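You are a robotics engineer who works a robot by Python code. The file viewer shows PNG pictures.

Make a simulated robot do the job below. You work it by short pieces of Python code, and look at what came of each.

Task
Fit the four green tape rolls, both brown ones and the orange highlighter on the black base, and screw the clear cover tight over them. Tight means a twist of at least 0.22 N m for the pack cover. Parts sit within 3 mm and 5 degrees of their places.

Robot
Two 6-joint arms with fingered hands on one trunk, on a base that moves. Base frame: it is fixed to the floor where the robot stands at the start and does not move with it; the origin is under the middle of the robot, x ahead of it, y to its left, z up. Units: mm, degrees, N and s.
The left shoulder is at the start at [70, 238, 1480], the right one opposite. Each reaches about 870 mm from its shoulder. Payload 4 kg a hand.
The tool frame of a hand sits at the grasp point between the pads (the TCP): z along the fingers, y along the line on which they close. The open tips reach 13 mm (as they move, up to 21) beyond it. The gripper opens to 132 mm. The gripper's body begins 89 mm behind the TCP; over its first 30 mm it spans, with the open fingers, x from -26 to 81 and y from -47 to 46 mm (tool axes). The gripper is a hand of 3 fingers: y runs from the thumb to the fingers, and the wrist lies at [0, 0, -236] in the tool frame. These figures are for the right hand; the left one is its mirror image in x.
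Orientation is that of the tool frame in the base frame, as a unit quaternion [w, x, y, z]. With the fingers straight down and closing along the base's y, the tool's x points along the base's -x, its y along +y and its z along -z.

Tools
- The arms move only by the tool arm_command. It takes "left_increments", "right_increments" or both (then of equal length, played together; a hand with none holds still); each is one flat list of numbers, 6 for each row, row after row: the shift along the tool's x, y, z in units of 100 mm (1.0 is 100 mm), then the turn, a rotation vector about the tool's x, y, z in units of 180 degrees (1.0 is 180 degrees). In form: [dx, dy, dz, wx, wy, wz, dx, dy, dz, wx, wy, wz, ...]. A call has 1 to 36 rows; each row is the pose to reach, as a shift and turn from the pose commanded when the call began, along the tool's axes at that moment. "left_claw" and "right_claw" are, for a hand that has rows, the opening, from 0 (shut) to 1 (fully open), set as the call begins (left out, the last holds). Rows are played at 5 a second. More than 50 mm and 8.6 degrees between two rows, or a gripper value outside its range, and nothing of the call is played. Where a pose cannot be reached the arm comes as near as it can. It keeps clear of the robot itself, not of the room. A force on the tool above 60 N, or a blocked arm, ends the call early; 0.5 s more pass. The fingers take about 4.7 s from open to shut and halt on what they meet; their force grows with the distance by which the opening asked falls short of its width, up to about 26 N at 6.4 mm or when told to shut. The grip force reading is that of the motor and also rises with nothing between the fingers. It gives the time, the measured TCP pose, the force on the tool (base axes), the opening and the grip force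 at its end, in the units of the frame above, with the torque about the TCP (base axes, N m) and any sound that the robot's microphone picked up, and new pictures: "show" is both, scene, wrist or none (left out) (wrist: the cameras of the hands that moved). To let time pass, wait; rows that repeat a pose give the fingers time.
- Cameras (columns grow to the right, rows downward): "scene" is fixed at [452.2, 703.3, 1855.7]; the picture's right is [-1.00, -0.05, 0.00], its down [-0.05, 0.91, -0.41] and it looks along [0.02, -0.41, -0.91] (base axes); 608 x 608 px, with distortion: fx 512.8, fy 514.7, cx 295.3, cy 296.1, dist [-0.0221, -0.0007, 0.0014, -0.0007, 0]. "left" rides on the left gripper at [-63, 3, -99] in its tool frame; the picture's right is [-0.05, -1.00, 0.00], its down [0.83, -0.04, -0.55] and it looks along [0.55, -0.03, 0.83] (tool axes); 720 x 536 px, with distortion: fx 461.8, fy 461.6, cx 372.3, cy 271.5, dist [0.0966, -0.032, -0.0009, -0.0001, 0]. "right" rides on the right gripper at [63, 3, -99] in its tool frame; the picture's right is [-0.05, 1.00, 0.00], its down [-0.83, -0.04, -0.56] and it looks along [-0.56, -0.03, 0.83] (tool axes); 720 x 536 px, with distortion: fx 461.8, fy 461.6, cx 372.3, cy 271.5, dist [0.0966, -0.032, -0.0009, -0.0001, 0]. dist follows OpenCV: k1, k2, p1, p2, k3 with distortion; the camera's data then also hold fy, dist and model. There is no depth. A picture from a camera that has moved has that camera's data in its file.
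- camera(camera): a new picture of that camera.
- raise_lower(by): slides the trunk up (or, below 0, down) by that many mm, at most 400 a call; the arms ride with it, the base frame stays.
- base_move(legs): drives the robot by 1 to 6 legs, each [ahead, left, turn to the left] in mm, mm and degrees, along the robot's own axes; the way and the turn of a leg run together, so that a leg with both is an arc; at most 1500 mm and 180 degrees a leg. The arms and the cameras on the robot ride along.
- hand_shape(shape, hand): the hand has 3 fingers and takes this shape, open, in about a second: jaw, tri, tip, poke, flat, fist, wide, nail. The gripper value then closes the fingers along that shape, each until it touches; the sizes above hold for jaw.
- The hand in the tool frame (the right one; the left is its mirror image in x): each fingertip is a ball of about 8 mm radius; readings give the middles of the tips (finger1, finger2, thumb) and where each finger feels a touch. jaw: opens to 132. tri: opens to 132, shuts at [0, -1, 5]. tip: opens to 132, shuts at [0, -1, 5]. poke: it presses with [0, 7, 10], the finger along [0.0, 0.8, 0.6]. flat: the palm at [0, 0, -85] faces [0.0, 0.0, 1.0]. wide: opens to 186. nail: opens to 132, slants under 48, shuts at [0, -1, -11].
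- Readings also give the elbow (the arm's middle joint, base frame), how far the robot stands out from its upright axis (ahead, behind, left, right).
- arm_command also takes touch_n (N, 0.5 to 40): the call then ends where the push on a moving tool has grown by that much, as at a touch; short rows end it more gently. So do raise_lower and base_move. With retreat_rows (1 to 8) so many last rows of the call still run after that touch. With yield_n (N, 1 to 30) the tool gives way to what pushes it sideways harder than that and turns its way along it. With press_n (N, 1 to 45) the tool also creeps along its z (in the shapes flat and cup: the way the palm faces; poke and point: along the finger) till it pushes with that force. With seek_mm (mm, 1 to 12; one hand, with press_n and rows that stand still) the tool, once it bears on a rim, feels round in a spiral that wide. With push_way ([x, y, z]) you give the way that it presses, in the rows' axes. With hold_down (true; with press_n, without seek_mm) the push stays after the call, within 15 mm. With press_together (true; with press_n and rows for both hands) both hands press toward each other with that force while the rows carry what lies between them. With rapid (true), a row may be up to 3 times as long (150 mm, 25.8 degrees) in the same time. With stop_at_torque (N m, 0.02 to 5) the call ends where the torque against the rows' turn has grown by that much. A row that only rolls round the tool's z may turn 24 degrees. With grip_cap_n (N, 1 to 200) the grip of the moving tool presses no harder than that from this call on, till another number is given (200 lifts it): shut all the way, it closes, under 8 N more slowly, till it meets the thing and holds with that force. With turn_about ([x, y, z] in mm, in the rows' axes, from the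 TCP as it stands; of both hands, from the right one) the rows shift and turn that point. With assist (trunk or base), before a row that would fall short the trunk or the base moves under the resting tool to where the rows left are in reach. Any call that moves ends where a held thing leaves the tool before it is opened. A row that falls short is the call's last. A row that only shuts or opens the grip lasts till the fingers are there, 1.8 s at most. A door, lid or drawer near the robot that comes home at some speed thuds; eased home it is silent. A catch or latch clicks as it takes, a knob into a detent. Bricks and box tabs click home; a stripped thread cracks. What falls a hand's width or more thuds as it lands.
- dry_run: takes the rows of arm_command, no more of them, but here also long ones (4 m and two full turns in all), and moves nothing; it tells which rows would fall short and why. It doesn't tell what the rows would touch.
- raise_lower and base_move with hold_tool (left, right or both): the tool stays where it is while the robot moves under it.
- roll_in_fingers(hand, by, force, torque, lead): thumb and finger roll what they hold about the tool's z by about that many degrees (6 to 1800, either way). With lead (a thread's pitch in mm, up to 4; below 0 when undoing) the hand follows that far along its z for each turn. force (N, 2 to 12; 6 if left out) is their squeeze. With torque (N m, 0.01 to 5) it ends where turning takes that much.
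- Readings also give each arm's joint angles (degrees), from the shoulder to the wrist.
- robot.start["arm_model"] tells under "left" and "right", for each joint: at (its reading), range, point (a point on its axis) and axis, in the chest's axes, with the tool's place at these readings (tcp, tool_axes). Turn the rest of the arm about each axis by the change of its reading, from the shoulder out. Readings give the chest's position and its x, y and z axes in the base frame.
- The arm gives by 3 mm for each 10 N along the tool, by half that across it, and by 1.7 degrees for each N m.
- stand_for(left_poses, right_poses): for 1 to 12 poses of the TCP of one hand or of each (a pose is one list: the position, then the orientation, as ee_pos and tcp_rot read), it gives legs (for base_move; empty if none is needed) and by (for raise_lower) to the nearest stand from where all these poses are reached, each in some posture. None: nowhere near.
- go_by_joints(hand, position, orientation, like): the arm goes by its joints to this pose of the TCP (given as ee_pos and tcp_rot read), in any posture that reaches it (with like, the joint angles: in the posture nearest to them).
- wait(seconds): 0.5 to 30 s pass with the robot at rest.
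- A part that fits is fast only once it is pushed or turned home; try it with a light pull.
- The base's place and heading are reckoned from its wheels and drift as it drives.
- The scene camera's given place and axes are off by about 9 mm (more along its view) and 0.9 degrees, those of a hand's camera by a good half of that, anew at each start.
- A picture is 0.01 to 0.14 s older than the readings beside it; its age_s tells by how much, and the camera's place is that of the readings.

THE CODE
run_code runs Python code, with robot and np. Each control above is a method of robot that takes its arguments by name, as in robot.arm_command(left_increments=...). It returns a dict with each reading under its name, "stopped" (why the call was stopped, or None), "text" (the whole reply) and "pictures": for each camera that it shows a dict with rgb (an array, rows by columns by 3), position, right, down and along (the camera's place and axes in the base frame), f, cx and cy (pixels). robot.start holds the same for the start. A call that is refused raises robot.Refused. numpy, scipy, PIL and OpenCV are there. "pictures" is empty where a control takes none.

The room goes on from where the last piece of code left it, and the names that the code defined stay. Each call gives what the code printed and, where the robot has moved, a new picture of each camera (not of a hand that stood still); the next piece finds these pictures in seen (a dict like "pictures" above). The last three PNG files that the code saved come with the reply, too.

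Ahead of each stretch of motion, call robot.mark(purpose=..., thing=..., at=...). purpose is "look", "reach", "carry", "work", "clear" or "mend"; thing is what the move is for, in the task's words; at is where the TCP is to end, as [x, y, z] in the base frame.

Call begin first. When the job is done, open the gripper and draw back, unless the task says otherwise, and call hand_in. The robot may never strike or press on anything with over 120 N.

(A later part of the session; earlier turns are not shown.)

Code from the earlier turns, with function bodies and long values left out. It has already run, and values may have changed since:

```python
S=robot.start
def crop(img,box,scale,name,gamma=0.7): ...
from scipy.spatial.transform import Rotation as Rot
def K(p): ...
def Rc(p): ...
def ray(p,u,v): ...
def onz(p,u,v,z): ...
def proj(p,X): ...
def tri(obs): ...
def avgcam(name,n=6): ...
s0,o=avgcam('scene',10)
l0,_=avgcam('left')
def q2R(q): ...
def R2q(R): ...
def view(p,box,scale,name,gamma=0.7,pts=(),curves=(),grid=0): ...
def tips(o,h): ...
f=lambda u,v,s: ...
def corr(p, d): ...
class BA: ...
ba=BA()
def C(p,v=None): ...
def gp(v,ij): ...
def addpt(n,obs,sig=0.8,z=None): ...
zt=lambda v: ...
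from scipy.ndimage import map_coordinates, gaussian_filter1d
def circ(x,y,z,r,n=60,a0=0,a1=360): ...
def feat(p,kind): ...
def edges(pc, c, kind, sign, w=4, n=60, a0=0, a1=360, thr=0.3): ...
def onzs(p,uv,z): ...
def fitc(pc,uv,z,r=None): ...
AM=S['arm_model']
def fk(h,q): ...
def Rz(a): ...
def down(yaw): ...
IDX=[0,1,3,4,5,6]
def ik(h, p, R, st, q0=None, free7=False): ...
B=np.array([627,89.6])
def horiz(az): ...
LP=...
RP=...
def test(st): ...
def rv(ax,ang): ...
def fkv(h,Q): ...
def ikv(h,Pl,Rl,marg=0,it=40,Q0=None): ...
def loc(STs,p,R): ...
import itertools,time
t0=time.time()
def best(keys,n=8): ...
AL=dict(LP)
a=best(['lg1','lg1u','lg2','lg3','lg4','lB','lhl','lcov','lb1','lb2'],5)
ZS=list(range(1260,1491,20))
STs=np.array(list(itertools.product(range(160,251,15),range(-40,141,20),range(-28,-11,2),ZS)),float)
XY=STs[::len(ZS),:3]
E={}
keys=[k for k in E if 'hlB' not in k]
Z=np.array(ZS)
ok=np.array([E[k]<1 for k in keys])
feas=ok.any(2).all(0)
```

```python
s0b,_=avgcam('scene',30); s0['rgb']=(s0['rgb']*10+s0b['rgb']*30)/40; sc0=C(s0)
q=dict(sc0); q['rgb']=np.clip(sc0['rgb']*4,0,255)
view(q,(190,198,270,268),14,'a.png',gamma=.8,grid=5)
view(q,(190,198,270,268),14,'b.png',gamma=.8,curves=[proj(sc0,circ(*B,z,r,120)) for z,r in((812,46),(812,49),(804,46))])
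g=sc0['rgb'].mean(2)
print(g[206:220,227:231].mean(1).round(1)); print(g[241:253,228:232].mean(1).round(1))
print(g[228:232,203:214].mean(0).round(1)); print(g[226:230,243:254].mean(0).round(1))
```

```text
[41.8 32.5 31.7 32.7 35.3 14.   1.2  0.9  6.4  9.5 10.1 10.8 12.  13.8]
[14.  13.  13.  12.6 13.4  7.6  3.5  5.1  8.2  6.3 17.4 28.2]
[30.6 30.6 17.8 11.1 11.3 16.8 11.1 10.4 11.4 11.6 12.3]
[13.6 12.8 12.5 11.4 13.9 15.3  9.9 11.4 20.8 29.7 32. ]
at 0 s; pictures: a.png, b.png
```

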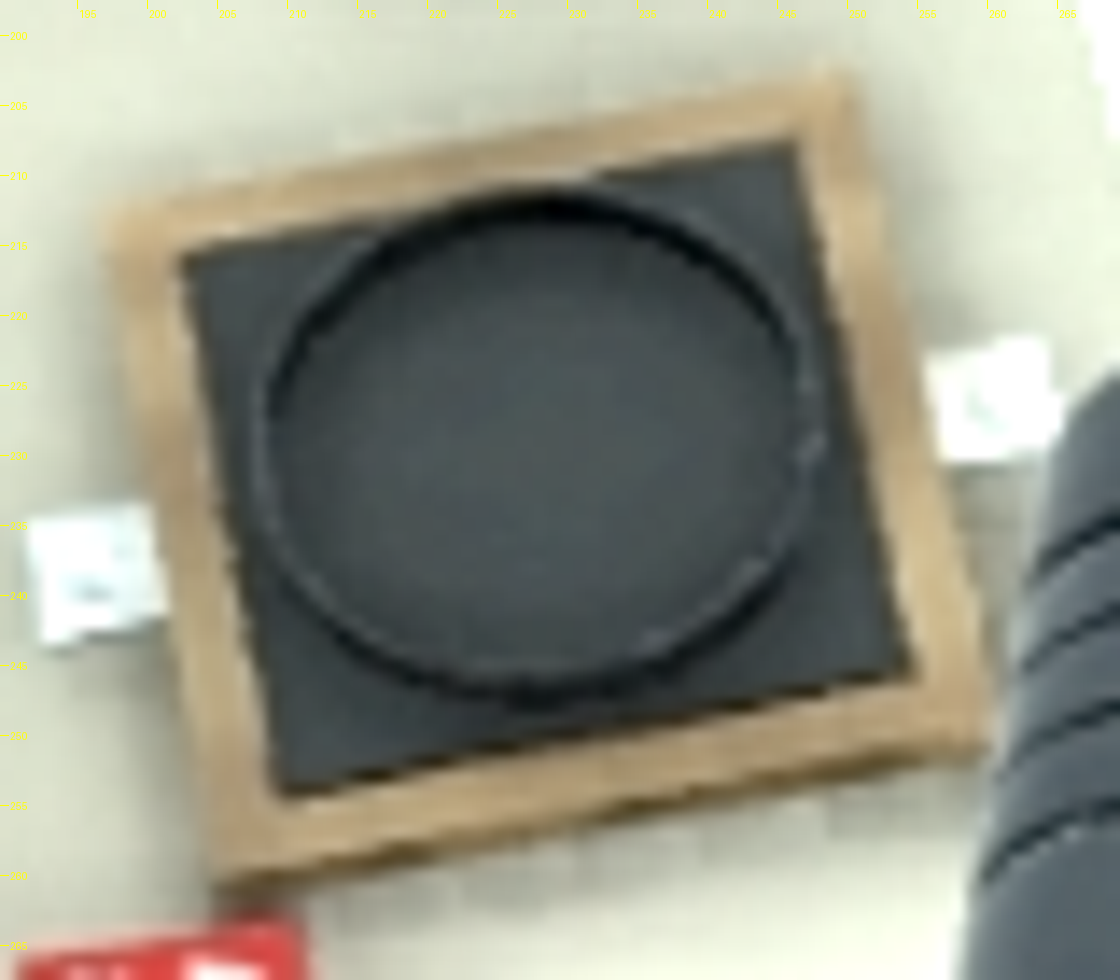

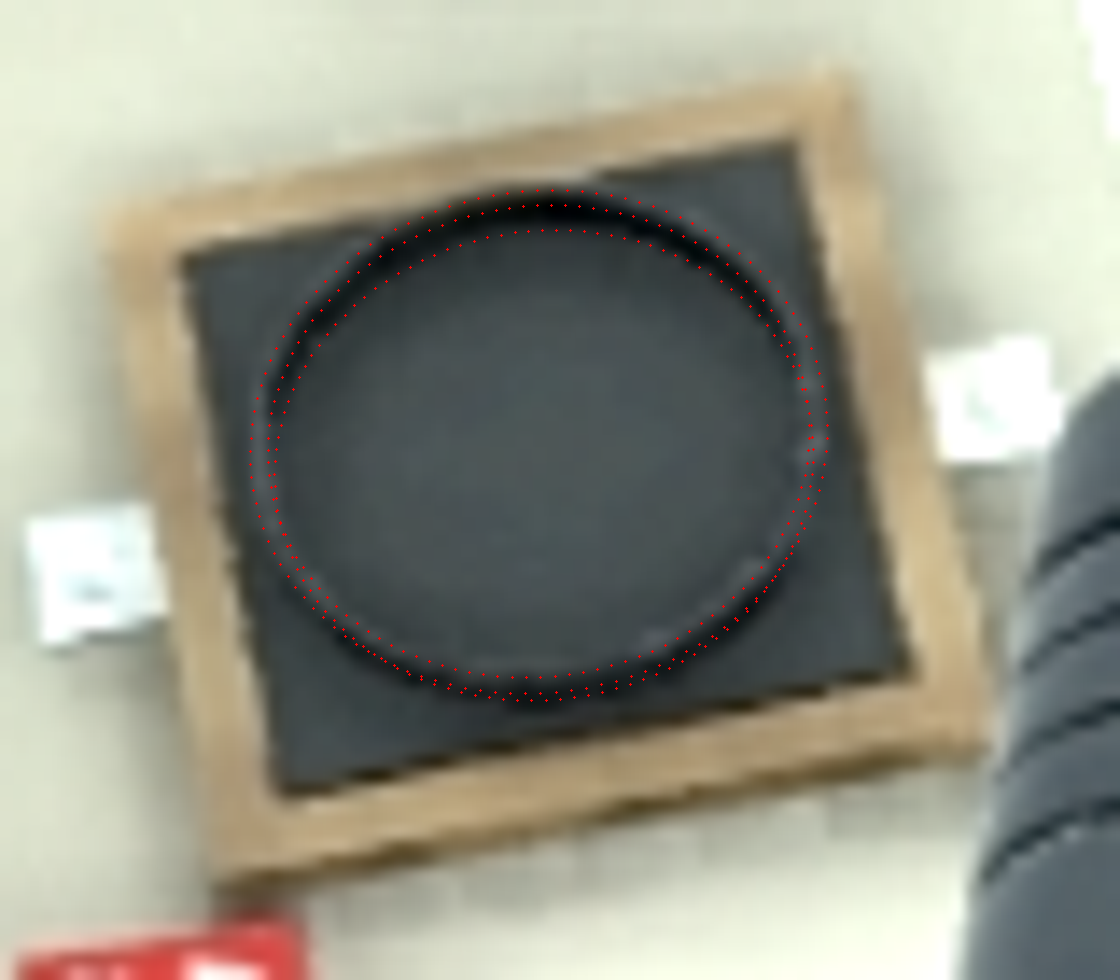

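```python
from scipy.spatial.transform import Slerp
st=dict(S)
def pose(o=None):
    o=o or st; return np.array(o['left_ee_pos'],float),q2R(o['left_tcp_rot'])
def yawof(R): return np.degrees(np.arctan2(-R[1,0],-R[0,0]))
def rep(o):
    global st
    if 'left_ee_pos' in o: st=o
    p,R=pose()
    print('stop:',o['stopped'],'| p',p,'yaw %.1f'%yawof(R),'zaxis',R[:,2].round(3),'| w',o['left_grip_width'],'ff',o['left_finger_force'],'F',o['left_ft_force'],'T',o['left_ft_torque'],'\n  tips',o['left_fingertips'],'q',o['left_joint angles'],'chest',o['chest position'],'t',o['clock'])
    ex=[ln for ln in o['text'].split('\n') if not ln.startswith(('right_','clock','left_ee','left_tcp','left_ft','left_grip_w','left_finger_force','left_shape','left_fingertips','left_joint','left_elbow','trunk travel','robot x','stands','chest'))]
    print('  ',ex); return o
def rows_of(Ps,Rs,base=None):
    p0,R0=base or pose(); out=[]
    for p,R in zip(Ps,Rs): out+=list(R0.T@(np.array(p)-p0)/100)+list(Rot.from_matrix(R0.T@R).as_rotvec()/np.pi)
    return [float(x) for x in out]
def plan(wps,step=40,rstep=7.5,rad=40,start=None,minrows=2):
    # wps: list of (pos,R or None); corners rounded, eased at both ends
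    p0,R0=start or pose(); Ps=[p0]+[np.array(w[0],float) for w in wps]; Rs=[R0]+[w[1] for w in wps]
    L=np.r_[0,np.cumsum([max(np.linalg.norm(b-a),1e-3) for a,b in zip(Ps,Ps[1:])])]
    if Rs[-1] is None: Rs[-1]=[r for r in Rs if r is not None][-1]
    k=[i for i,r in enumerate(Rs) if r is not None]; sl=Slerp(L[k],Rot.from_matrix([Rs[i] for i in k]))
    s=np.linspace(0,L[-1],1500); X=np.array([np.interp(s,L,np.array(Ps)[:,j]) for j in range(3)]).T
    for i in range(1,len(Ps)-1):
        r=min(rad,(L[i]-L[i-1])*.5,(L[i+1]-L[i])*.5)
        a=Ps[i]+(Ps[i-1]-Ps[i])*r/(L[i]-L[i-1]); b=Ps[i]+(Ps[i+1]-Ps[i])*r/(L[i+1]-L[i])
        m=np.abs(s-L[i])<r; t=((s[m]-L[i]+r)/(2*r))[:,None]; X[m]=(1-t)**2*a+2*t*(1-t)*Ps[i]+t**2*b
    RR=sl(s); dl=np.linalg.norm(np.diff(X,axis=0),axis=1); da=np.degrees((RR[1:]*RR[:-1].inv()).magnitude())
    u=np.r_[0,np.cumsum(np.maximum(dl/step,da/rstep))]+1e-9*np.arange(len(s))
    n=minrows
    while True:
        w=np.minimum(1,np.minimum(np.arange(n)+1,n-np.arange(n))*0.36)
        if w.sum()>=u[-1]: break
        n+=1
    si=np.clip(np.interp(np.cumsum(w)/w.sum()*u[-1],u,s),0,L[-1])
    return np.array([np.interp(si,s,X[:,j]) for j in range(3)]).T, sl(si).as_matrix()
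def go(wps,claw=None,step=40,rstep=7.5,rad=40,dry=False,minrows=2,hold=0,**kw):
    Ps,Rs=plan(wps,step,rstep,rad,minrows=minrows)
    if hold: Ps=list(Ps)+[Ps[-1]]*hold; Rs=list(Rs)+[Rs[-1]]*hold
    rows=rows_of(Ps,Rs)
    if dry: print(len(Ps),robot.dry_run(left_increments=rows)['text']); return
    if claw is not None: kw['left_claw']=float(np.clip(claw/132,0,1))
    return rep(robot.arm_command(left_increments=rows,**kw))
def grip(w,n=1,**kw): return rep(robot.arm_command(left_increments=[0.]*6*n,left_claw=float(w/132),**kw))
def snap(name,n=4):
    p,_=avgcam(name,n); p['cam']=name; p['pose']=pose(); p['tips']=tips(st,'left'); return p
robot.mark(purpose='reach',thing='green tape roll',at=[484.6,458.4,831])
go([([484.6,458.0,940],None),([484.6,458.0,880],down(0))],claw=92)
l1=snap('left'); s1=snap('scene',10)
view(C(l1),(0,0,720,536),1.8,'a.png',curves=[proj(C(l1),circ(484.6,458.4,z,r)) for z,r in((823,16.5),(823,34),(799,16.5))],pts=proj(C(l1),l1['tips']))
```

```text
stop: None | p [484.6 456.5 882.1] yaw -0.0 zaxis [ 0.  0. -1.] | w 90.5 ff 0.1 F [0.3, -0.2, -0.1] T [-0.01, 0.0, -0.01] 
  tips [[-11.6, 53.8, 5.7], [11.8, 54.3, 5.0], [0.2, -55.5, 3.9]] q [18.8, 24.9, 0.0, 55.8, 24.1, -77.5, 76.0] chest [3.2, 2.1, 1479.3] t 2.5
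   ["left joints allow a turn about the tool's z of: [240.0, -90.0]"]
at 2 s; pictures: scene, left, a.png
```

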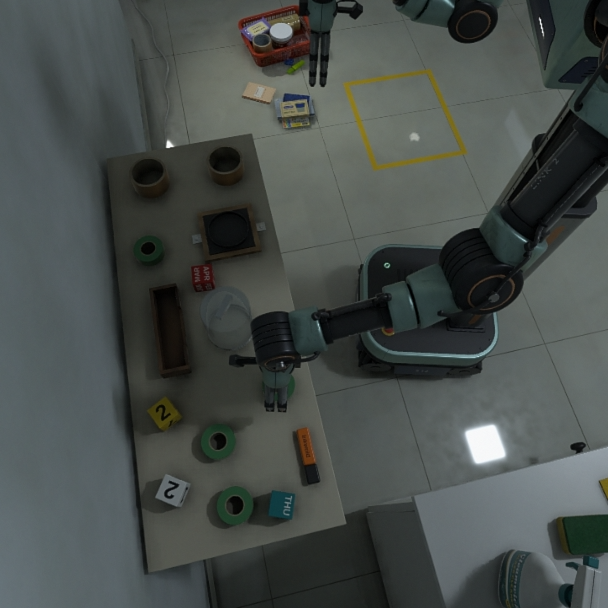

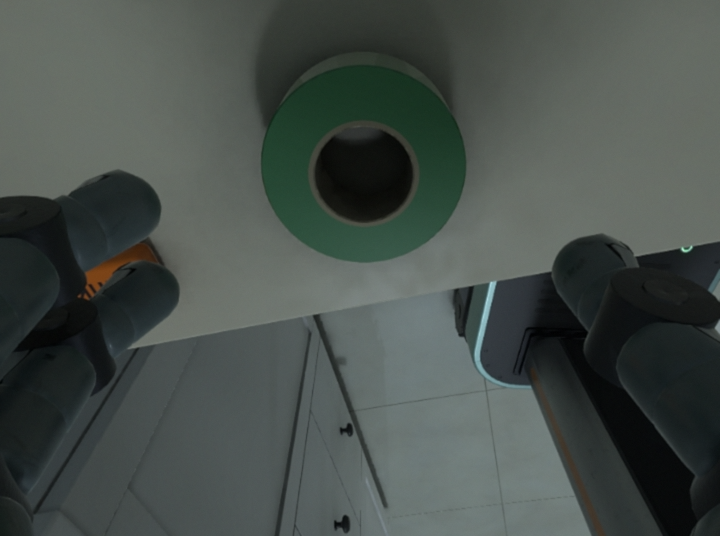

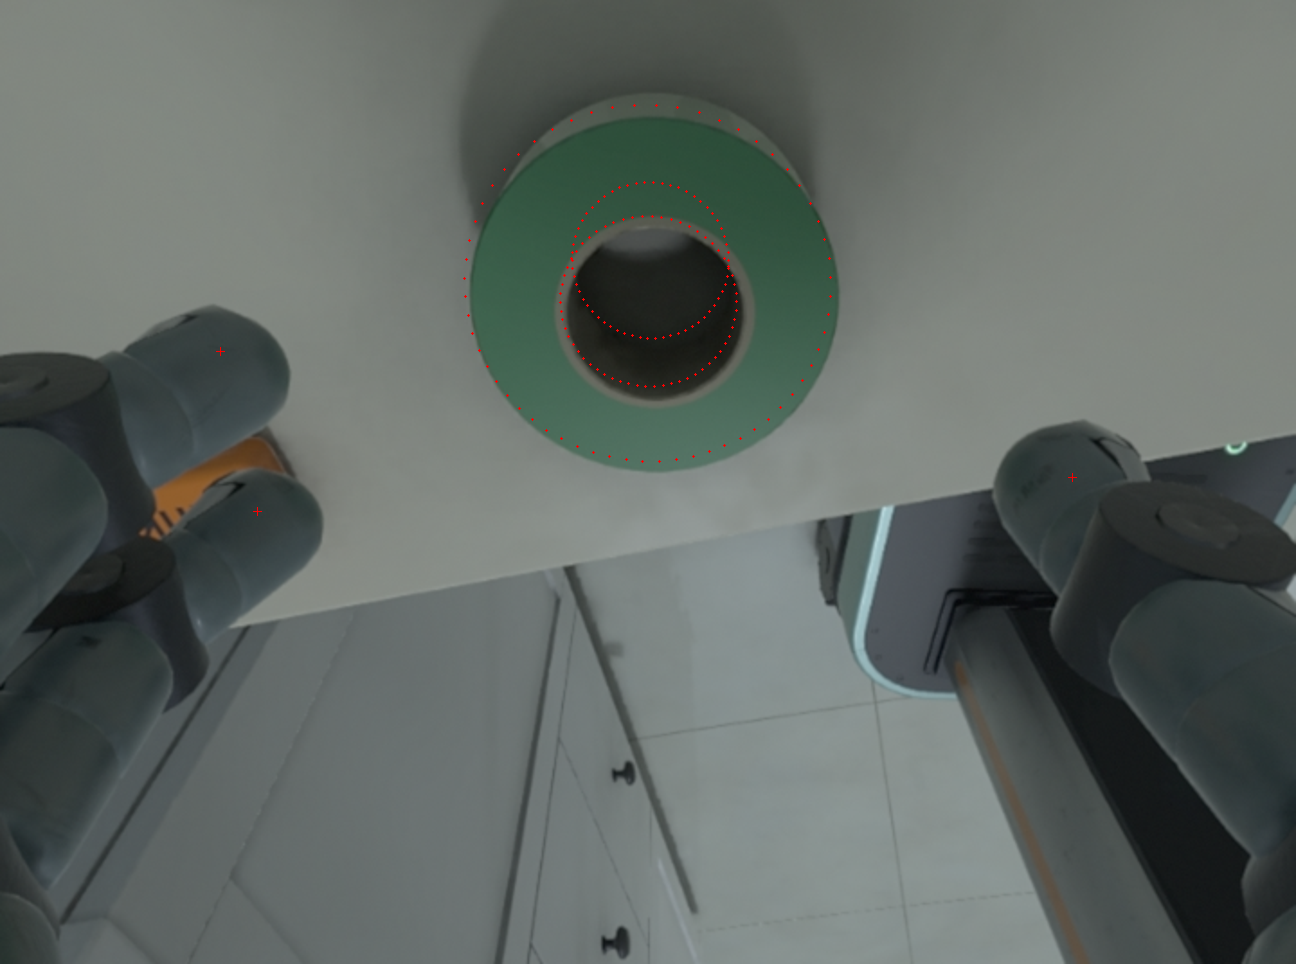

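```python
def C(p,v=None):
    v=v or ba.v; q=corr(p,v[p['cam']])
    if 'id' in p: q=corr(q,v[p['id']])
    if p.get('drift'):   # scene picture seen from the odometry frame after the drive
        pass
    return q
def reg(p,i):
    p['id']=i; ba.add(i,np.zeros(6),[.4,.4,.4,.08,.08,.08])
reg(l0,'v0'); reg(l1,'v1')
def cres(p,e,cf,sig=.5):
    e=np.array(e); wgt=np.sqrt(12/max(len(e),12))/sig
    def f(v):
        pc=C(p,v); x,y,z,r=cf(v); X=onzs(pc,e,z); d=np.linalg.norm(X-pc['position'],axis=1)
        return (np.linalg.norm(X[:,:2]-[x,y],axis=1)-r)*pc['f']/d*wgt
    return f
ba.add('g1',[484.6,458.4],[20,20]); ba.add('gd',[34,16.5,24],[2,2,3])
def gtop(n,k): return lambda v:(*v[n],v['zt'][0]+v['gd'][2],v['gd'][k])
def refine(pc,c,kind,sign,w,**kw):
    for ww in (w,max(2.5,w/3)):
        e=edges(pc,c,kind,sign,ww,**kw); c,res=fitc(pc,e,c[2])
    X=onzs(pc,e,c[2]); e=e[np.abs(np.linalg.norm(X[:,:2]-c[:2],axis=1)-c[3])<max(.3,4*res)]
    return c,e,res
for nm,p in(('l0',l0),('l1',l1)):
    c,e,_=refine(C(p),[483,457.5,823,34],'green',-1,10,n=90); ba.res[nm+'o']=cres(p,e,gtop('g1',0)); print(c,_)
    c,e,_=refine(C(p),[*c[:3],16.5],'gray',1,5,n=90); ba.res[nm+'i']=cres(p,e,gtop('g1',1)); print(c,_)
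c,e,_=refine(C(s0),[484.6,458.4,823,34],'green',-1,3); ba.res['s0g1']=cres(s0,e,gtop('g1',0))
eb=edges(C(l1),[482,457.3,799,34],'gray',-1,4,n=16,a0=-35,a1=35); ba.res['l1b']=cres(l1,eb,lambda v:(*v['g1'],v['zt'][0],v['gd'][0]),1)
t1=[f(*a,1.8) for a in [(877,703),(907,903)]]
ba.res['gl1']=lambda v:(proj(C(l1,v),gp(v,[(-1,1),(-2,1)]))-t1)/1.0
ba.solve()
view(C(l1),(200,20,560,300),4,'a.png',curves=[proj(C(l1),circ(*ba.v['g1'],ba.v['zt'][0]+z,r)) for z,r in((ba.v['gd'][2],16.5),(0,ba.v['gd'][0]),(0,ba.v['gd'][1]))],gamma=.5)
view(C(s1),(250,370,310,430),14,'b.png',pts=proj(C(s1),s1['tips']),grid=5)
view(C(s1),(190,275,270,355),12,'c.png',grid=5,gamma=.9)
```

```text
[484.58709346 458.42721211 823.          34.06174986] 0.045953138294784424
[484.50955231 458.46406279 823.          16.58568638] 0.0711173219480905
[482.33970105 457.12387712 823.          34.40719772] 0.04927899226202115
[482.09842272 457.0994417  823.          16.83470523] 0.12993443247112424
scene [ 1.460e+00 -1.031e+01 -1.782e+01 -1.270e+00  8.300e-01 -1.000e-02] +- [1.93 2.29 2.38 0.12 0.11 0.11]
left [ 2.15 -0.91  7.87  0.34  0.3   0.24] +- [0.73 0.72 0.97 0.1  0.14 0.15]
right [  1.78   4.71 -10.85   0.18   0.06  -0.43] +- [0.93 0.91 1.21 0.13 0.15 0.14]
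grid [ 232.26 -363.18   15.49  598.93] +- [2.49 3.04 0.12 0.92]
zt [799.63] +- [1.33]
c1 [ 595.38 -209.15] +- [1.27 1.12]
c2 [ 959.6  -108.34] +- [2.39 1.84]
hlm [412.71 612.36 810.3 ] +- [1.21 1.57 2.74]
led [ 144.86 -120.87  249.46] +- [ 5.8   8.91 15.47]
btn [144.52 116.91 250.5 ] +- [ 5.49  5.32 14.48]
v0 [ 0.15  0.44  0.12 -0.    0.06 -0.02] +- [0.36 0.42 0.38 0.07 0.07 0.08]
v1 [-0.13 -0.46 -0.1   0.02 -0.05  0.03] +- [0.36 0.42 0.38 0.07 0.07 0.08]
g1 [483.96 458.18] +- [0.71 0.71]
gd [33.73 16.49 25.29] +- [0.16 0.09 0.9 ]
{'gs': 1.23, 'gl': 0.72, 'gr': 0.26, 'tips_s': 0.38, 'tips_l': 0.65, 'tips_r': 0.34, 'c1': 0.18, 'c2': 0.22, 'hlm': 0.03, 'led': 0.15, 'btn': 0.07, 'l0o': 0.13, 'l0i': 0.13, 'l1o': 0.21, 'l1i': 0.42, 's0g1': 0.11, 'l1b': 0.15, 'gl1': 0.9}
at 2 s; pictures: a.png, b.png, c.png
```

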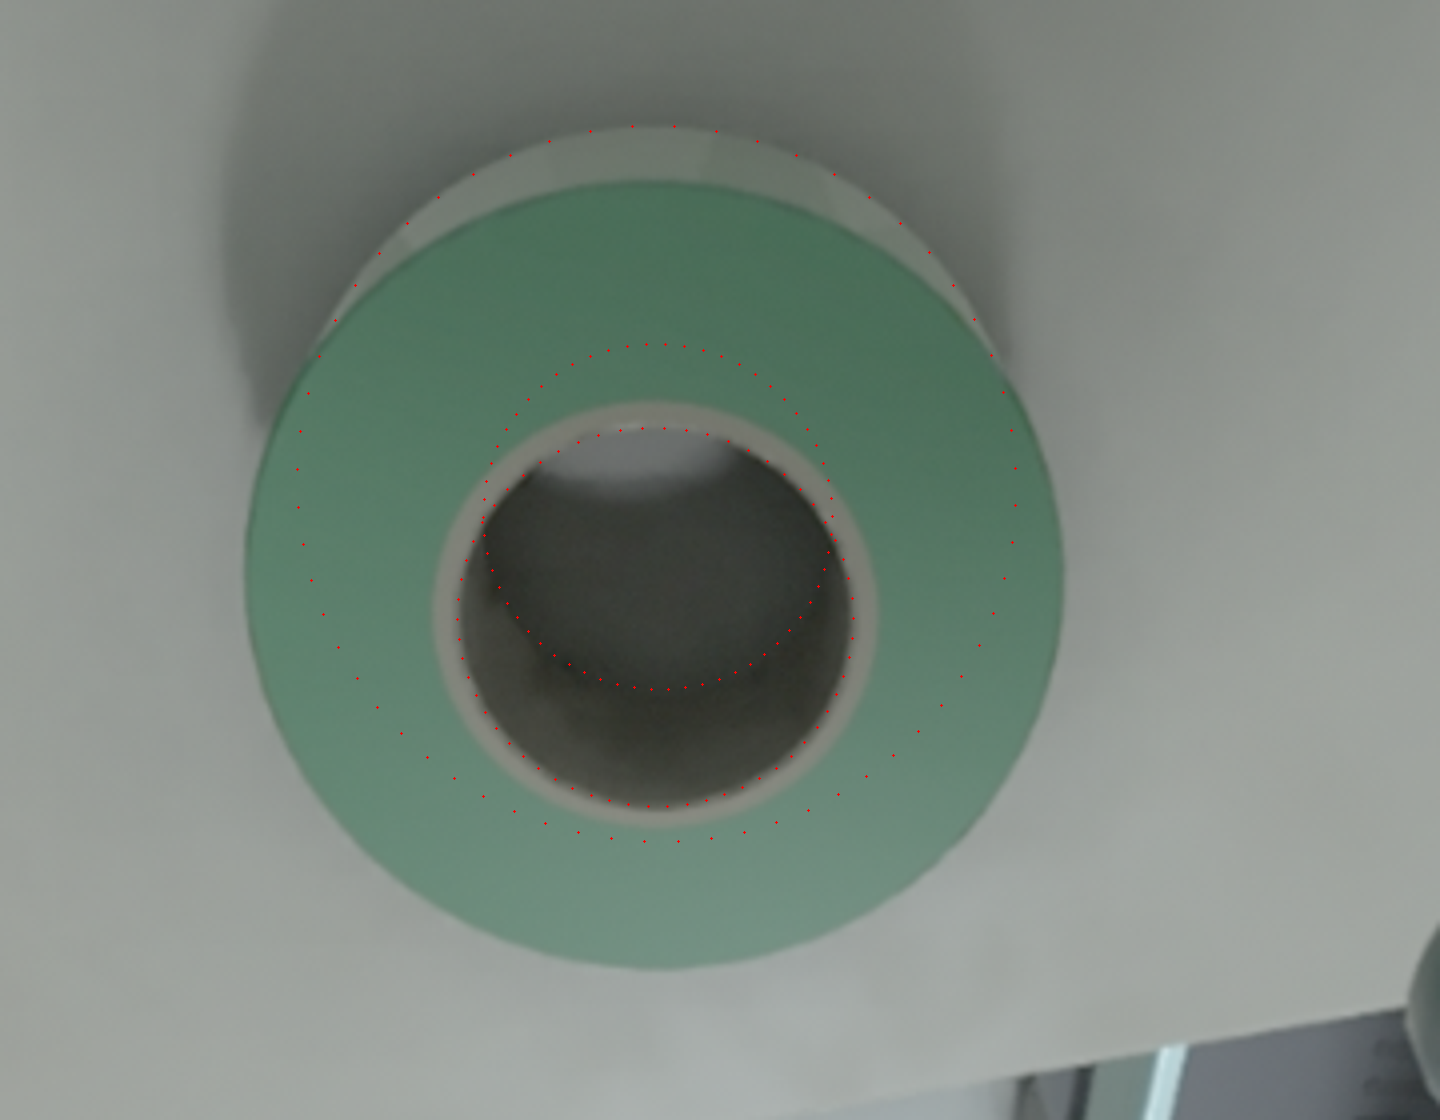

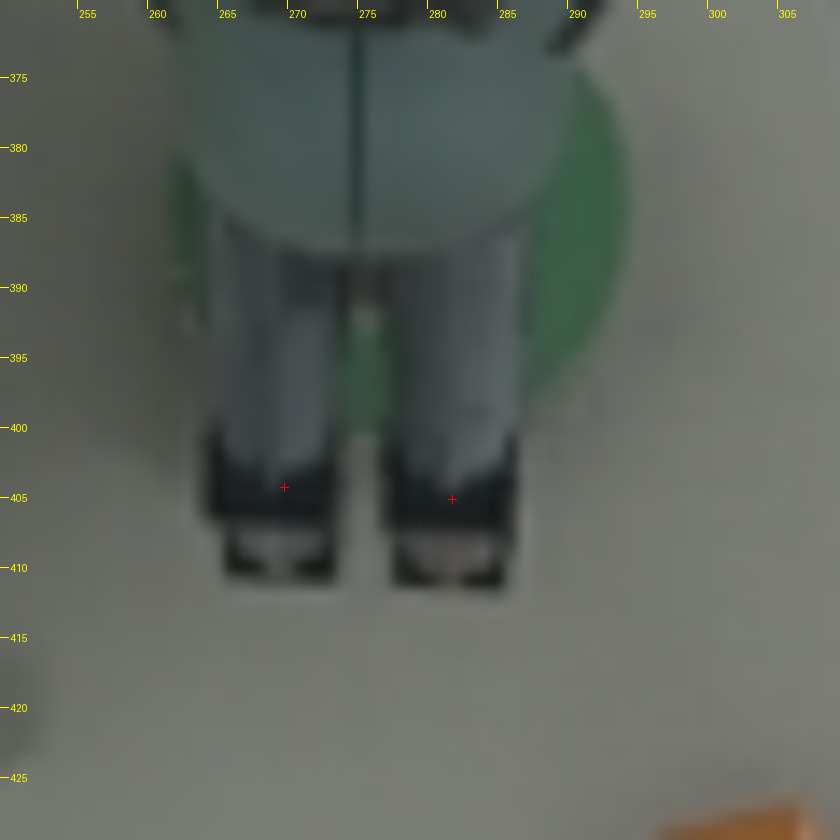

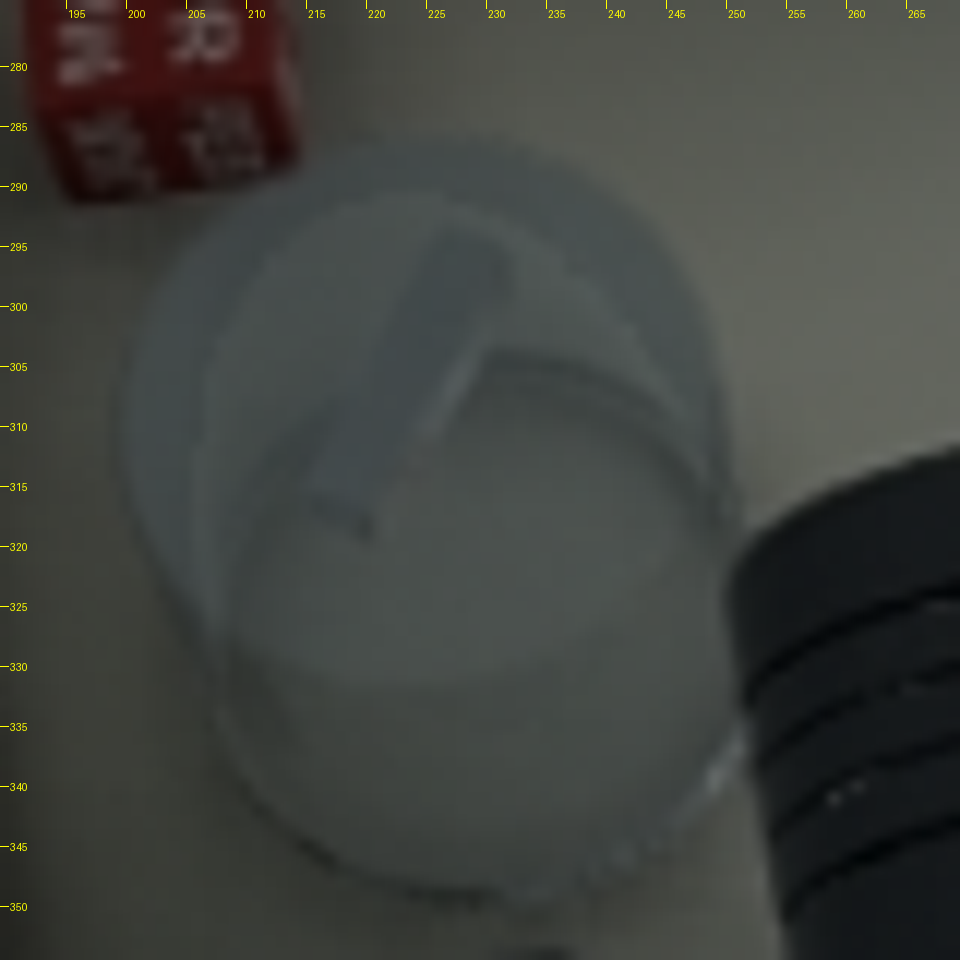

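```python
robot.mark(purpose='reach',thing='green tape roll',at=[483.6,458.9,824])
go([([483.6,458.9,824],down(0))],claw=80,step=25)
grip(0,grip_cap_n=12)
l2=snap('left')
c,e,_=refine(C(l2),[484,458,824.9,33.7],'green',-1,12,n=90); print(c,_)
c2,e2,_=refine(C(l2),[*c[:3],16.5],'gray',1,5,n=90); print(c2,_)
view(C(l2),(0,0,720,536),1.8,'a.png',curves=[e,e2],pts=proj(C(l2),l2['tips']))
```

```text
stop: None | p [483.7 461.3 824.9] yaw -0.0 zaxis [ 0.  0. -1.] | w 79.1 ff 0.0 F [-1.0, 0.8, 0.5] T [0.02, 0.0, 0.03] 
  tips [[-12.3, 48.0, 5.3], [11.4, 47.8, 5.3], [-0.3, -49.1, 3.5]] q [27.2, 21.7, 0.0, 32.6, 21.6, -63.3, 69.5] chest [3.2, 2.0, 1479.3] t 4.0
   ["left joints allow a turn about the tool's z of: [240.0, -100.0]"]
stop: None | p [483.7 461.3 824.9] yaw -0.0 zaxis [ 0.  0. -1.] | w 0.0 ff 9.7 F [0.5, 0.0, -0.2] T [0.02, 0.01, -0.01] 
  tips [[-12.2, 4.5, 4.0], [12.0, 4.3, 4.1], [-1.0, -4.5, 2.7]] q [27.2, 21.7, 0.0, 32.7, 21.6, -63.4, 69.6] chest [3.2, 2.0, 1479.3] t 7.5
   ['left_mean force: [-0.09, 0.06, -0.09]', "left joints allow a turn about the tool's z of: [240.0, -100.0]"]
[483.34827584 457.23422053 824.9         33.73090434] 0.3822211570804832
[483.7560512  457.3768717  824.9         16.67147919] 0.33097434462571584
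at 8 s; pictures: scene, left, a.png
```

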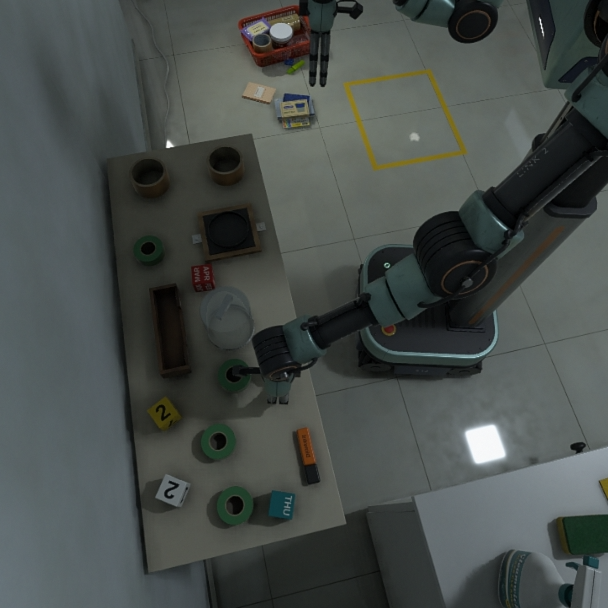

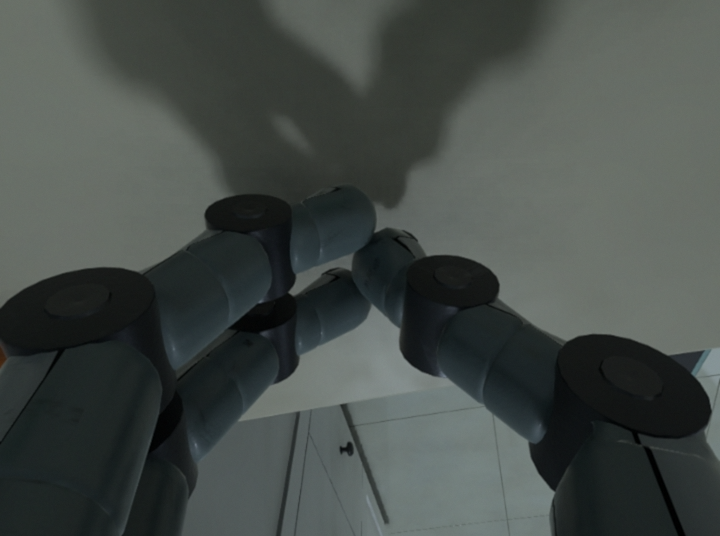

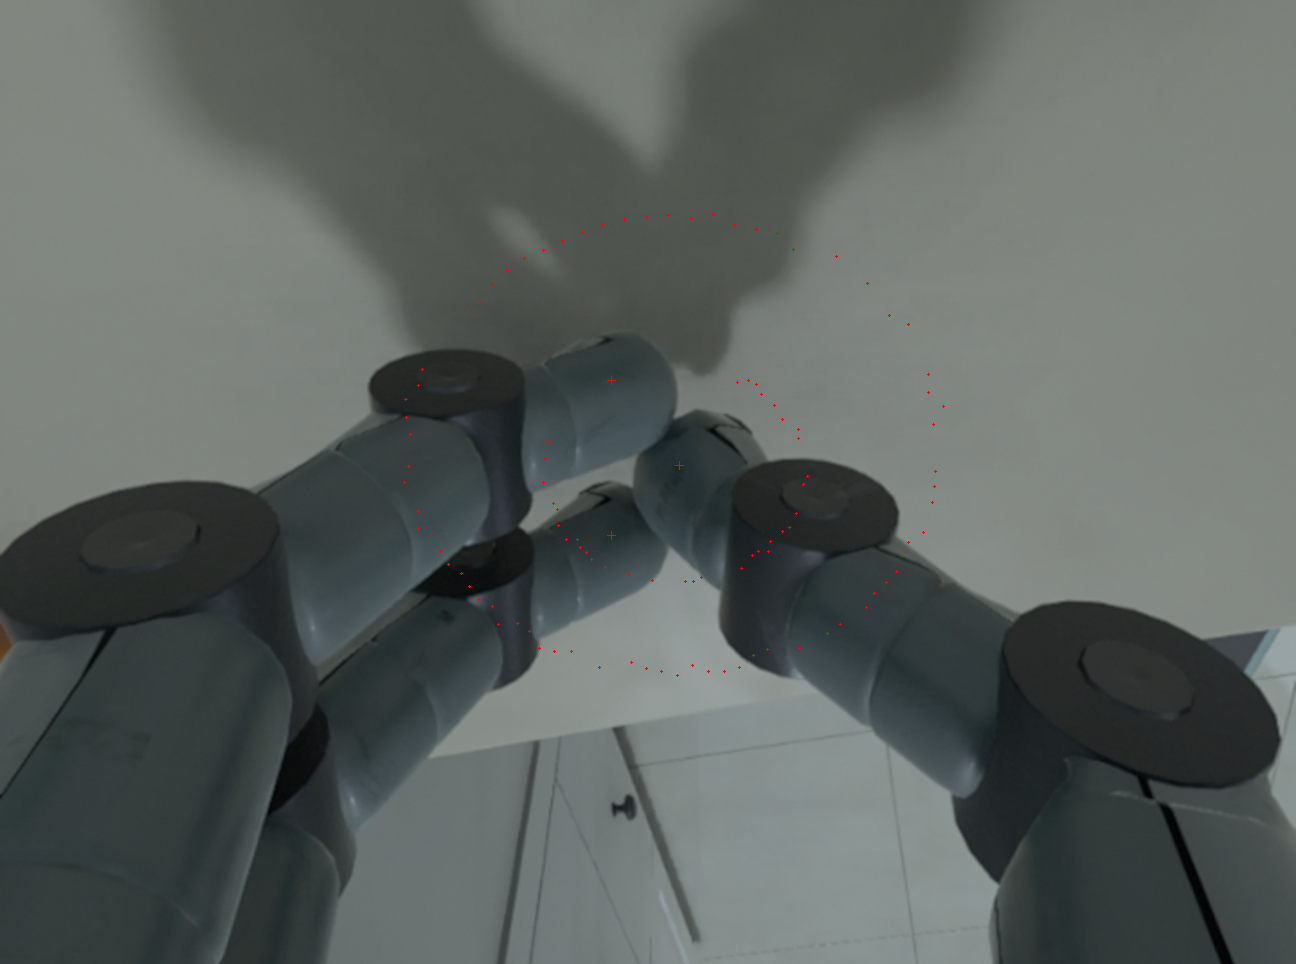

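```python
print(st['text'])
s2=snap('scene',10); reg(l2,'v2')
def line_edges(pc,A,Bp,kind,w=6,n=20,sign=None):
    F=feat(pc,kind); X=np.linspace(A,Bp,n); U=proj(pc,X); U2=proj(pc,X+(np.array(Bp)-A)*.001); out=[]
    for a,b in zip(U,U2):
        t=(b-a)/np.linalg.norm(b-a); nn=np.array([t[1],-t[0]]); s=np.arange(-w-2,w+2.01,.1); Pp=a+s[:,None]*nn
        if Pp.min()<1 or Pp[:,0].max()>F.shape[1]-2 or Pp[:,1].max()>F.shape[0]-2: continue
        val=np.mean([map_coordinates(F,[(Pp+k*t)[:,1],(Pp+k*t)[:,0]],order=1) for k in(-2,-1,0,1,2)],0)
        g=gaussian_filter1d(val,6,order=1); g=np.abs(g) if sign is None else sign*g; g[np.abs(s)>w]=-1; out.append(Pp[np.argmax(g)])
    return np.array(out)
ba.add('edge',[519,15.5],[20,2]); EE={}
for nm,p,a,b in(('l0',l0,(80,186),(410,114)),('l1',l1,(145,346),(300,318)),('l2',l2,(250,419),(335,406)),('s0',s0,(320,420),(344,513))):
    pc=C(p); e=line_edges(pc,onz(pc,*a,799.6),onz(pc,*b,799.6),'gray',4,8); EE[nm]=e
    def fe(v,p=p,e=e):
        pc=C(p,v); X=onzs(pc,e,v['zt'][0]); an=np.radians(v['edge'][1]); d=np.linalg.norm(X-pc['position'],axis=1)
        return (X[:,0]*np.cos(an)+X[:,1]*np.sin(an)-v['edge'][0])*pc['f']/d/1.0
    ba.res['edge'+nm]=fe
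t2=[f(*a,1.8) for a in [(886,731),(912,921)]]
ba.res['gl2']=lambda v:(proj(C(l2,v),gp(v,[(-1,1),(-2,1)]))-t2)/1.5
ba.solve()
zt0=ba.v['zt'][0]; gz=zt0+ba.v['gd'][2]
sc2=C(s2)
c,e,_=refine(sc2,[*onz(sc2,233,376,gz),34],'green',-1,4); print(c,_); g1n=c
view(sc2,(190,270,330,430),7,'a.png',curves=[e])
view(C(l2),(130,120,500,440),3.5,'b.png',curves=[EE['l2']],pts=proj(C(l2),l2['tips']),gamma=.5)
```

```text
clock: 7.5
left_ee_pos: [483.7, 461.3, 824.9]
left_tcp_rot: [0.0, 0.0, 1.0, 0.0]
left_ft_force: [0.5, 0.0, -0.2]
left_mean force: [-0.09, 0.06, -0.09]
left_ft_torque: [0.02, 0.01, -0.01]
left_grip_width: 0.0
left_finger_force: 9.7
left_shape: jaw
left_fingertips: [[-12.2, 4.5, 4.0], [12.0, 4.3, 4.1], [-1.0, -4.5, 2.7]]
left_joint angles: [27.2, 21.7, 0.0, 32.7, 21.6, -63.4, 69.6]
left_elbow: [232.8, 358.2, 1230.1]
right_ee_pos: [432.6, -238.0, 1030.8]
right_tcp_rot: [-0.001, 0.0, 1.0, -0.001]
right_ft_force: [0.6, 0.1, 0.1]
right_mean force: [0.0, 0.07, 0.07]
right_ft_torque: [0.0, 0.02, 0.0]
right_grip_width: 132.0
right_finger_force: 0.1
right_shape: jaw
right_fingertips: [[12.2, 73.9, 5.2], [-12.7, 74.1, 4.8], [0.0, -75.0, 4.6]]
right_joint angles: [5.7, 0.0, 0.0, 109.1, 0.0, -114.7, -90.0]
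right_elbow: [134.3, -239.9, 1161.0]
left joints allow a turn about the tool's z of: [240.0, -100.0]
trunk travel left (down, up): [-926.0, 14.0]
robot x, y, heading: [-1.6, 0.4, 0.1]
stands out: [571.0, 235.0, 510.0, 323.0]
chest position: [3.2, 2.0, 1479.3]
chest axes: [[1.0, 0.0, -0.0023], [0.0, 1.0, -0.0006], [0.0023, 0.0006, 1.0]]
scene [  1.03  -9.87 -17.51  -1.24   0.85  -0.02] +- [1.92 2.25 2.36 0.12 0.11 0.11]
left [ 2.12 -1.04  8.    0.29  0.32  0.24] +- [0.72 0.69 0.94 0.1  0.14 0.14]
right [  1.8    4.82 -11.03   0.21   0.05  -0.45] +- [0.93 0.91 1.21 0.13 0.15 0.14]
grid [ 231.71 -363.8    15.51  599.02] +- [2.49 3.   0.12 0.91]
zt [799.87] +- [1.15]
c1 [ 595.16 -209.19] +- [1.25 1.11]
c2 [ 959.04 -108.35] +- [2.35 1.83]
hlm [412.5  612.18 810.34] +- [1.21 1.56 2.72]
led [ 144.5  -121.21  249.68] +- [ 5.8   8.9  15.45]
btn [144.25 116.72 251.1 ] +- [ 5.49  5.31 14.46]
v0 [ 0.14  0.45  0.09  0.01  0.06 -0.02] +- [0.36 0.42 0.37 0.07 0.07 0.07]
v1 [-0.09 -0.33 -0.08  0.02 -0.05  0.02] +- [0.35 0.34 0.37 0.07 0.07 0.07]
g1 [483.78 458.11] +- [0.71 0.71]
gd [33.72 16.49 25.04] +- [0.15 0.08 0.62]
v2 [-0.02 -0.1   0.01 -0.02  0.    0.01] +- [0.4  0.35 0.4  0.07 0.07 0.08]
edge [518.28  15.67] +- [1.53 0.2 ]
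{'gs': 1.26, 'gl': 0.78, 'gr': 0.27, 'tips_s': 0.38, 'tips_l': 0.67, 'tips_r': 0.32, 'c1': 0.22, 'c2': 0.3, 'hlm': 0.07, 'led': 0.15, 'btn': 0.07, 'l0o': 0.13, 'l0i': 0.13, 'l1o': 0.21, 'l1i': 0.42, 's0g1': 0.11, 'l1b': 0.13, 'gl1': 0.85, 'edgel0': 0.11, 'edgel1': 0.08, 'edgel2': 0.1, 'edges0': 0.18, 'gl2': 2.08}
[577.39536406 441.81229168 824.91538961  34.13227505] 0.2484948119007555
at 8 s; pictures: a.png, b.png
```

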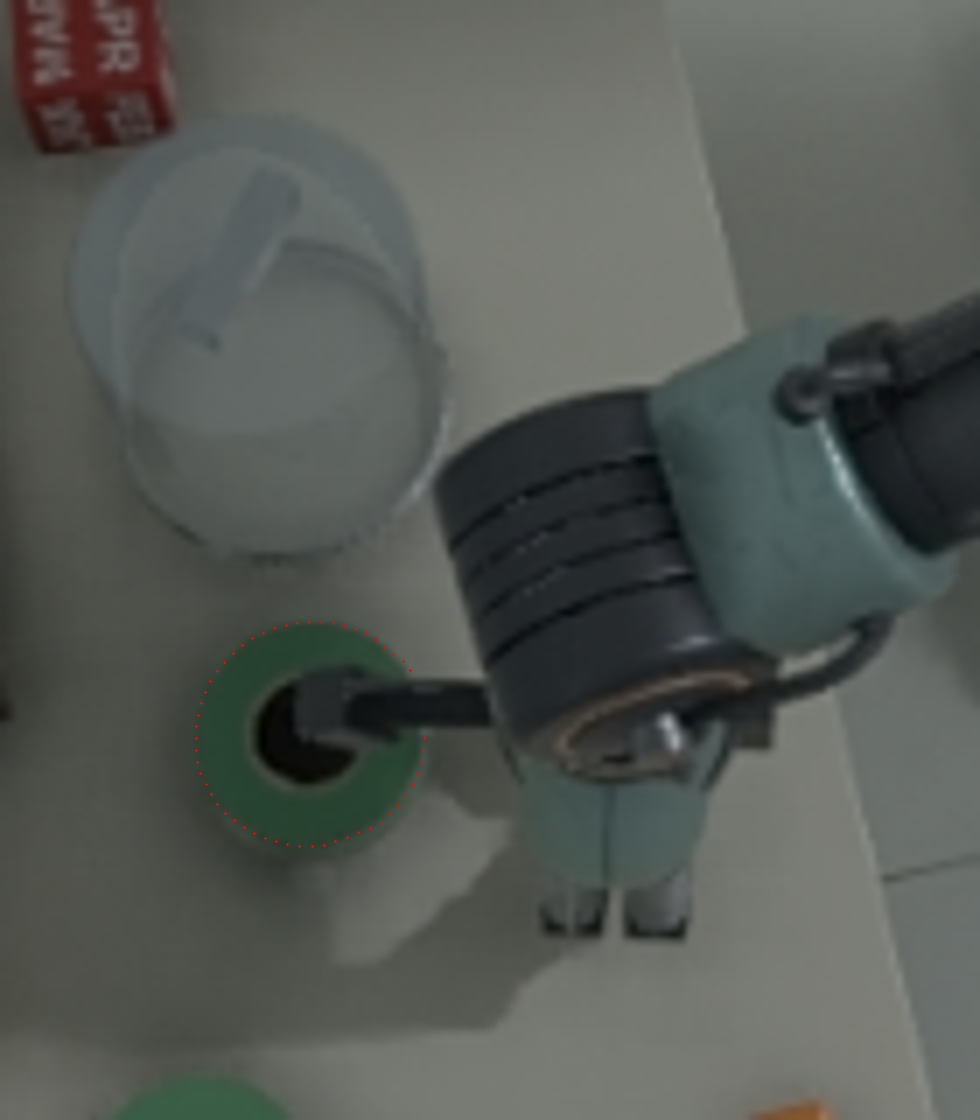

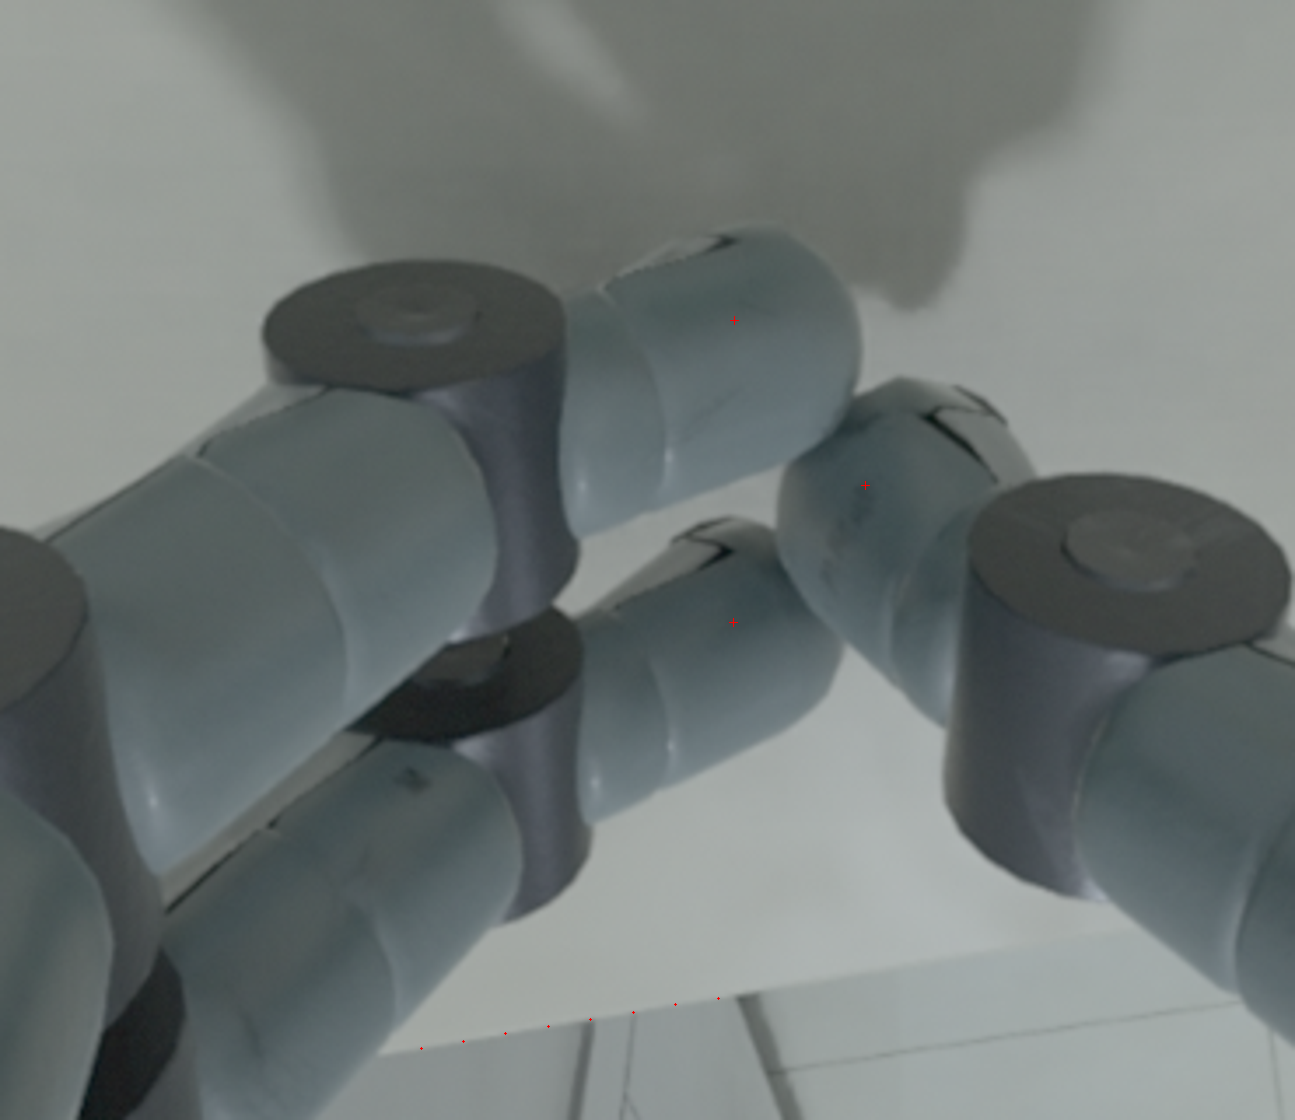

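```python
def chk(stn,items):
    for n,(p,R),q0 in items:
        out=[]
        for z in (1400,1440,1479):
            q,e,pts=ik('left',p,R,(*stn,z),q0=q0,free7=True); out.append(round(e,1))
        print(n,out,q[IDX].round(),pts[3].round())
items=[('g1',([577,442,817],down(62)),None),('g1u',([535,455,885],down(62)),None),('g1way',([490,380,870],down(30)),None),('g1way2',([480,300,870],down(0)),None),('g1over',([590,380,965],down(30)),None),('g1over0',([577,442,940],down(30)),None),
('g3',([554,695,817],down(0)),None),('b1',([650,-86,840],down(-165)),None),('b1u',([648,-70,900],down(-165)),None),('b1uu',([640,-10,955],down(-165)),None),('b2',([833,-40,840],down(-165)),None),('Bu',([*B,1015],down(0)),None),('hl',([425,560,815],down(-75)),None),('hl2',([408,630,815],down(105)),None)]
for az in(-45,-25,0): items+=[('hB%d'%az,([*B,930],horiz(az)),[-20,0,0,60,0,50,90]),('hBu',([*B,1005],horiz(az)),[-20,0,0,60,0,50,90])]
chk((200,45,-24.5),items)
```

```text
g1 [np.float64(0.0), np.float64(0.0), np.float64(0.0)] [-36.  45.  81.  50. -48. 168.] [ 357.  483. 1278.]
g1u [np.float64(57.9), np.float64(24.9), np.float64(0.0)] [-62.  67. 100.  53. -33. 193.] [ 400.  541. 1395.]
g1way [np.float64(26.0), np.float64(0.0), np.float64(0.0)] [-56.  48. 108.  34. -48. 163.] [ 318.  516. 1335.]
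g1way2 [np.float64(0.0), np.float64(0.0), np.float64(0.0)] [-48.  30. 114.  22. -63. 128.] [ 259.  455. 1272.]
g1over [np.float64(70.4), np.float64(44.9), np.float64(16.6)] [-62.  90. 114.  53. -38. 187.] [ 509.  518. 1454.]
g1over0 [np.float64(86.1), np.float64(54.5), np.float64(21.7)] [-66.  86. 104.  60. -30. 174.] [ 487.  527. 1443.]
g3 [np.float64(0.0), np.float64(0.0), np.float64(16.2)] [-11.  49.  11.  94. -47.  30.] [ 456.  458. 1269.]
b1 [np.float64(4.0), np.float64(0.0), np.float64(0.0)] [ 15. -19.  57. -19. -73. -40.] [ 416.   92. 1195.]
b1u [np.float64(16.1), np.float64(4.9), np.float64(0.0)] [  9. -22.  76. -21. -85. -45.] [ 382.   94. 1190.]
b1uu [np.float64(5.7), np.float64(0.0), np.float64(0.0)] [  1. -20.  97. -20. -97. -53.] [ 351.  119. 1179.]
b2 [np.float64(0.0), np.float64(12.7), np.float64(32.1)] [ 47.  -5.  11.  -4. -55. -45.] [ 585.  104. 1285.]
Bu [np.float64(37.3), np.float64(16.1), np.float64(0.0)] [  -6.   -6.  118.   -6. -112.  111.] [ 346.  204. 1160.]
hl [np.float64(49.3), np.float64(13.2), np.float64(0.0)] [-59.  48.  74.  75. -23.   9.] [ 310.  519. 1344.]
hl2 [np.float64(38.9), np.float64(4.7), np.float64(0.0)] [-55.  48.  58. 105. -26. 155.] [ 316.  514. 1331.]
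hB-45 [np.float64(0.0), np.float64(0.0), np.float64(0.0)] [-26.   8.  69. -22.  52. 111.] [ 278.  319. 1182.]
hBu [np.float64(0.0), np.float64(0.0), np.float64(0.0)] [-37.  11.  92. -22.  40. 116.] [ 238.  354. 1209.]
hB-25 [np.float64(0.0), np.float64(0.0), np.float64(0.0)] [-29.  -2.  71.  -2.  48.  89.] [ 243.  273. 1184.]
hBu [np.float64(0.0), np.float64(0.0), np.float64(0.0)] [-39.  -3.  94.  -4.  35.  91.] [ 194.  289. 1212.]
hB0 [np.float64(0.0), np.float64(0.0), np.float64(0.0)] [-24. -14.  65.  22.  56.  64.] [ 239.  202. 1184.]
hBu [np.float64(17.1), np.float64(0.7), np.float64(0.0)] [-36. -19.  89.  18.  43.  61.] [ 181.  198. 1216.]
at 8 s; pictures: none, as the robot has not moved
```

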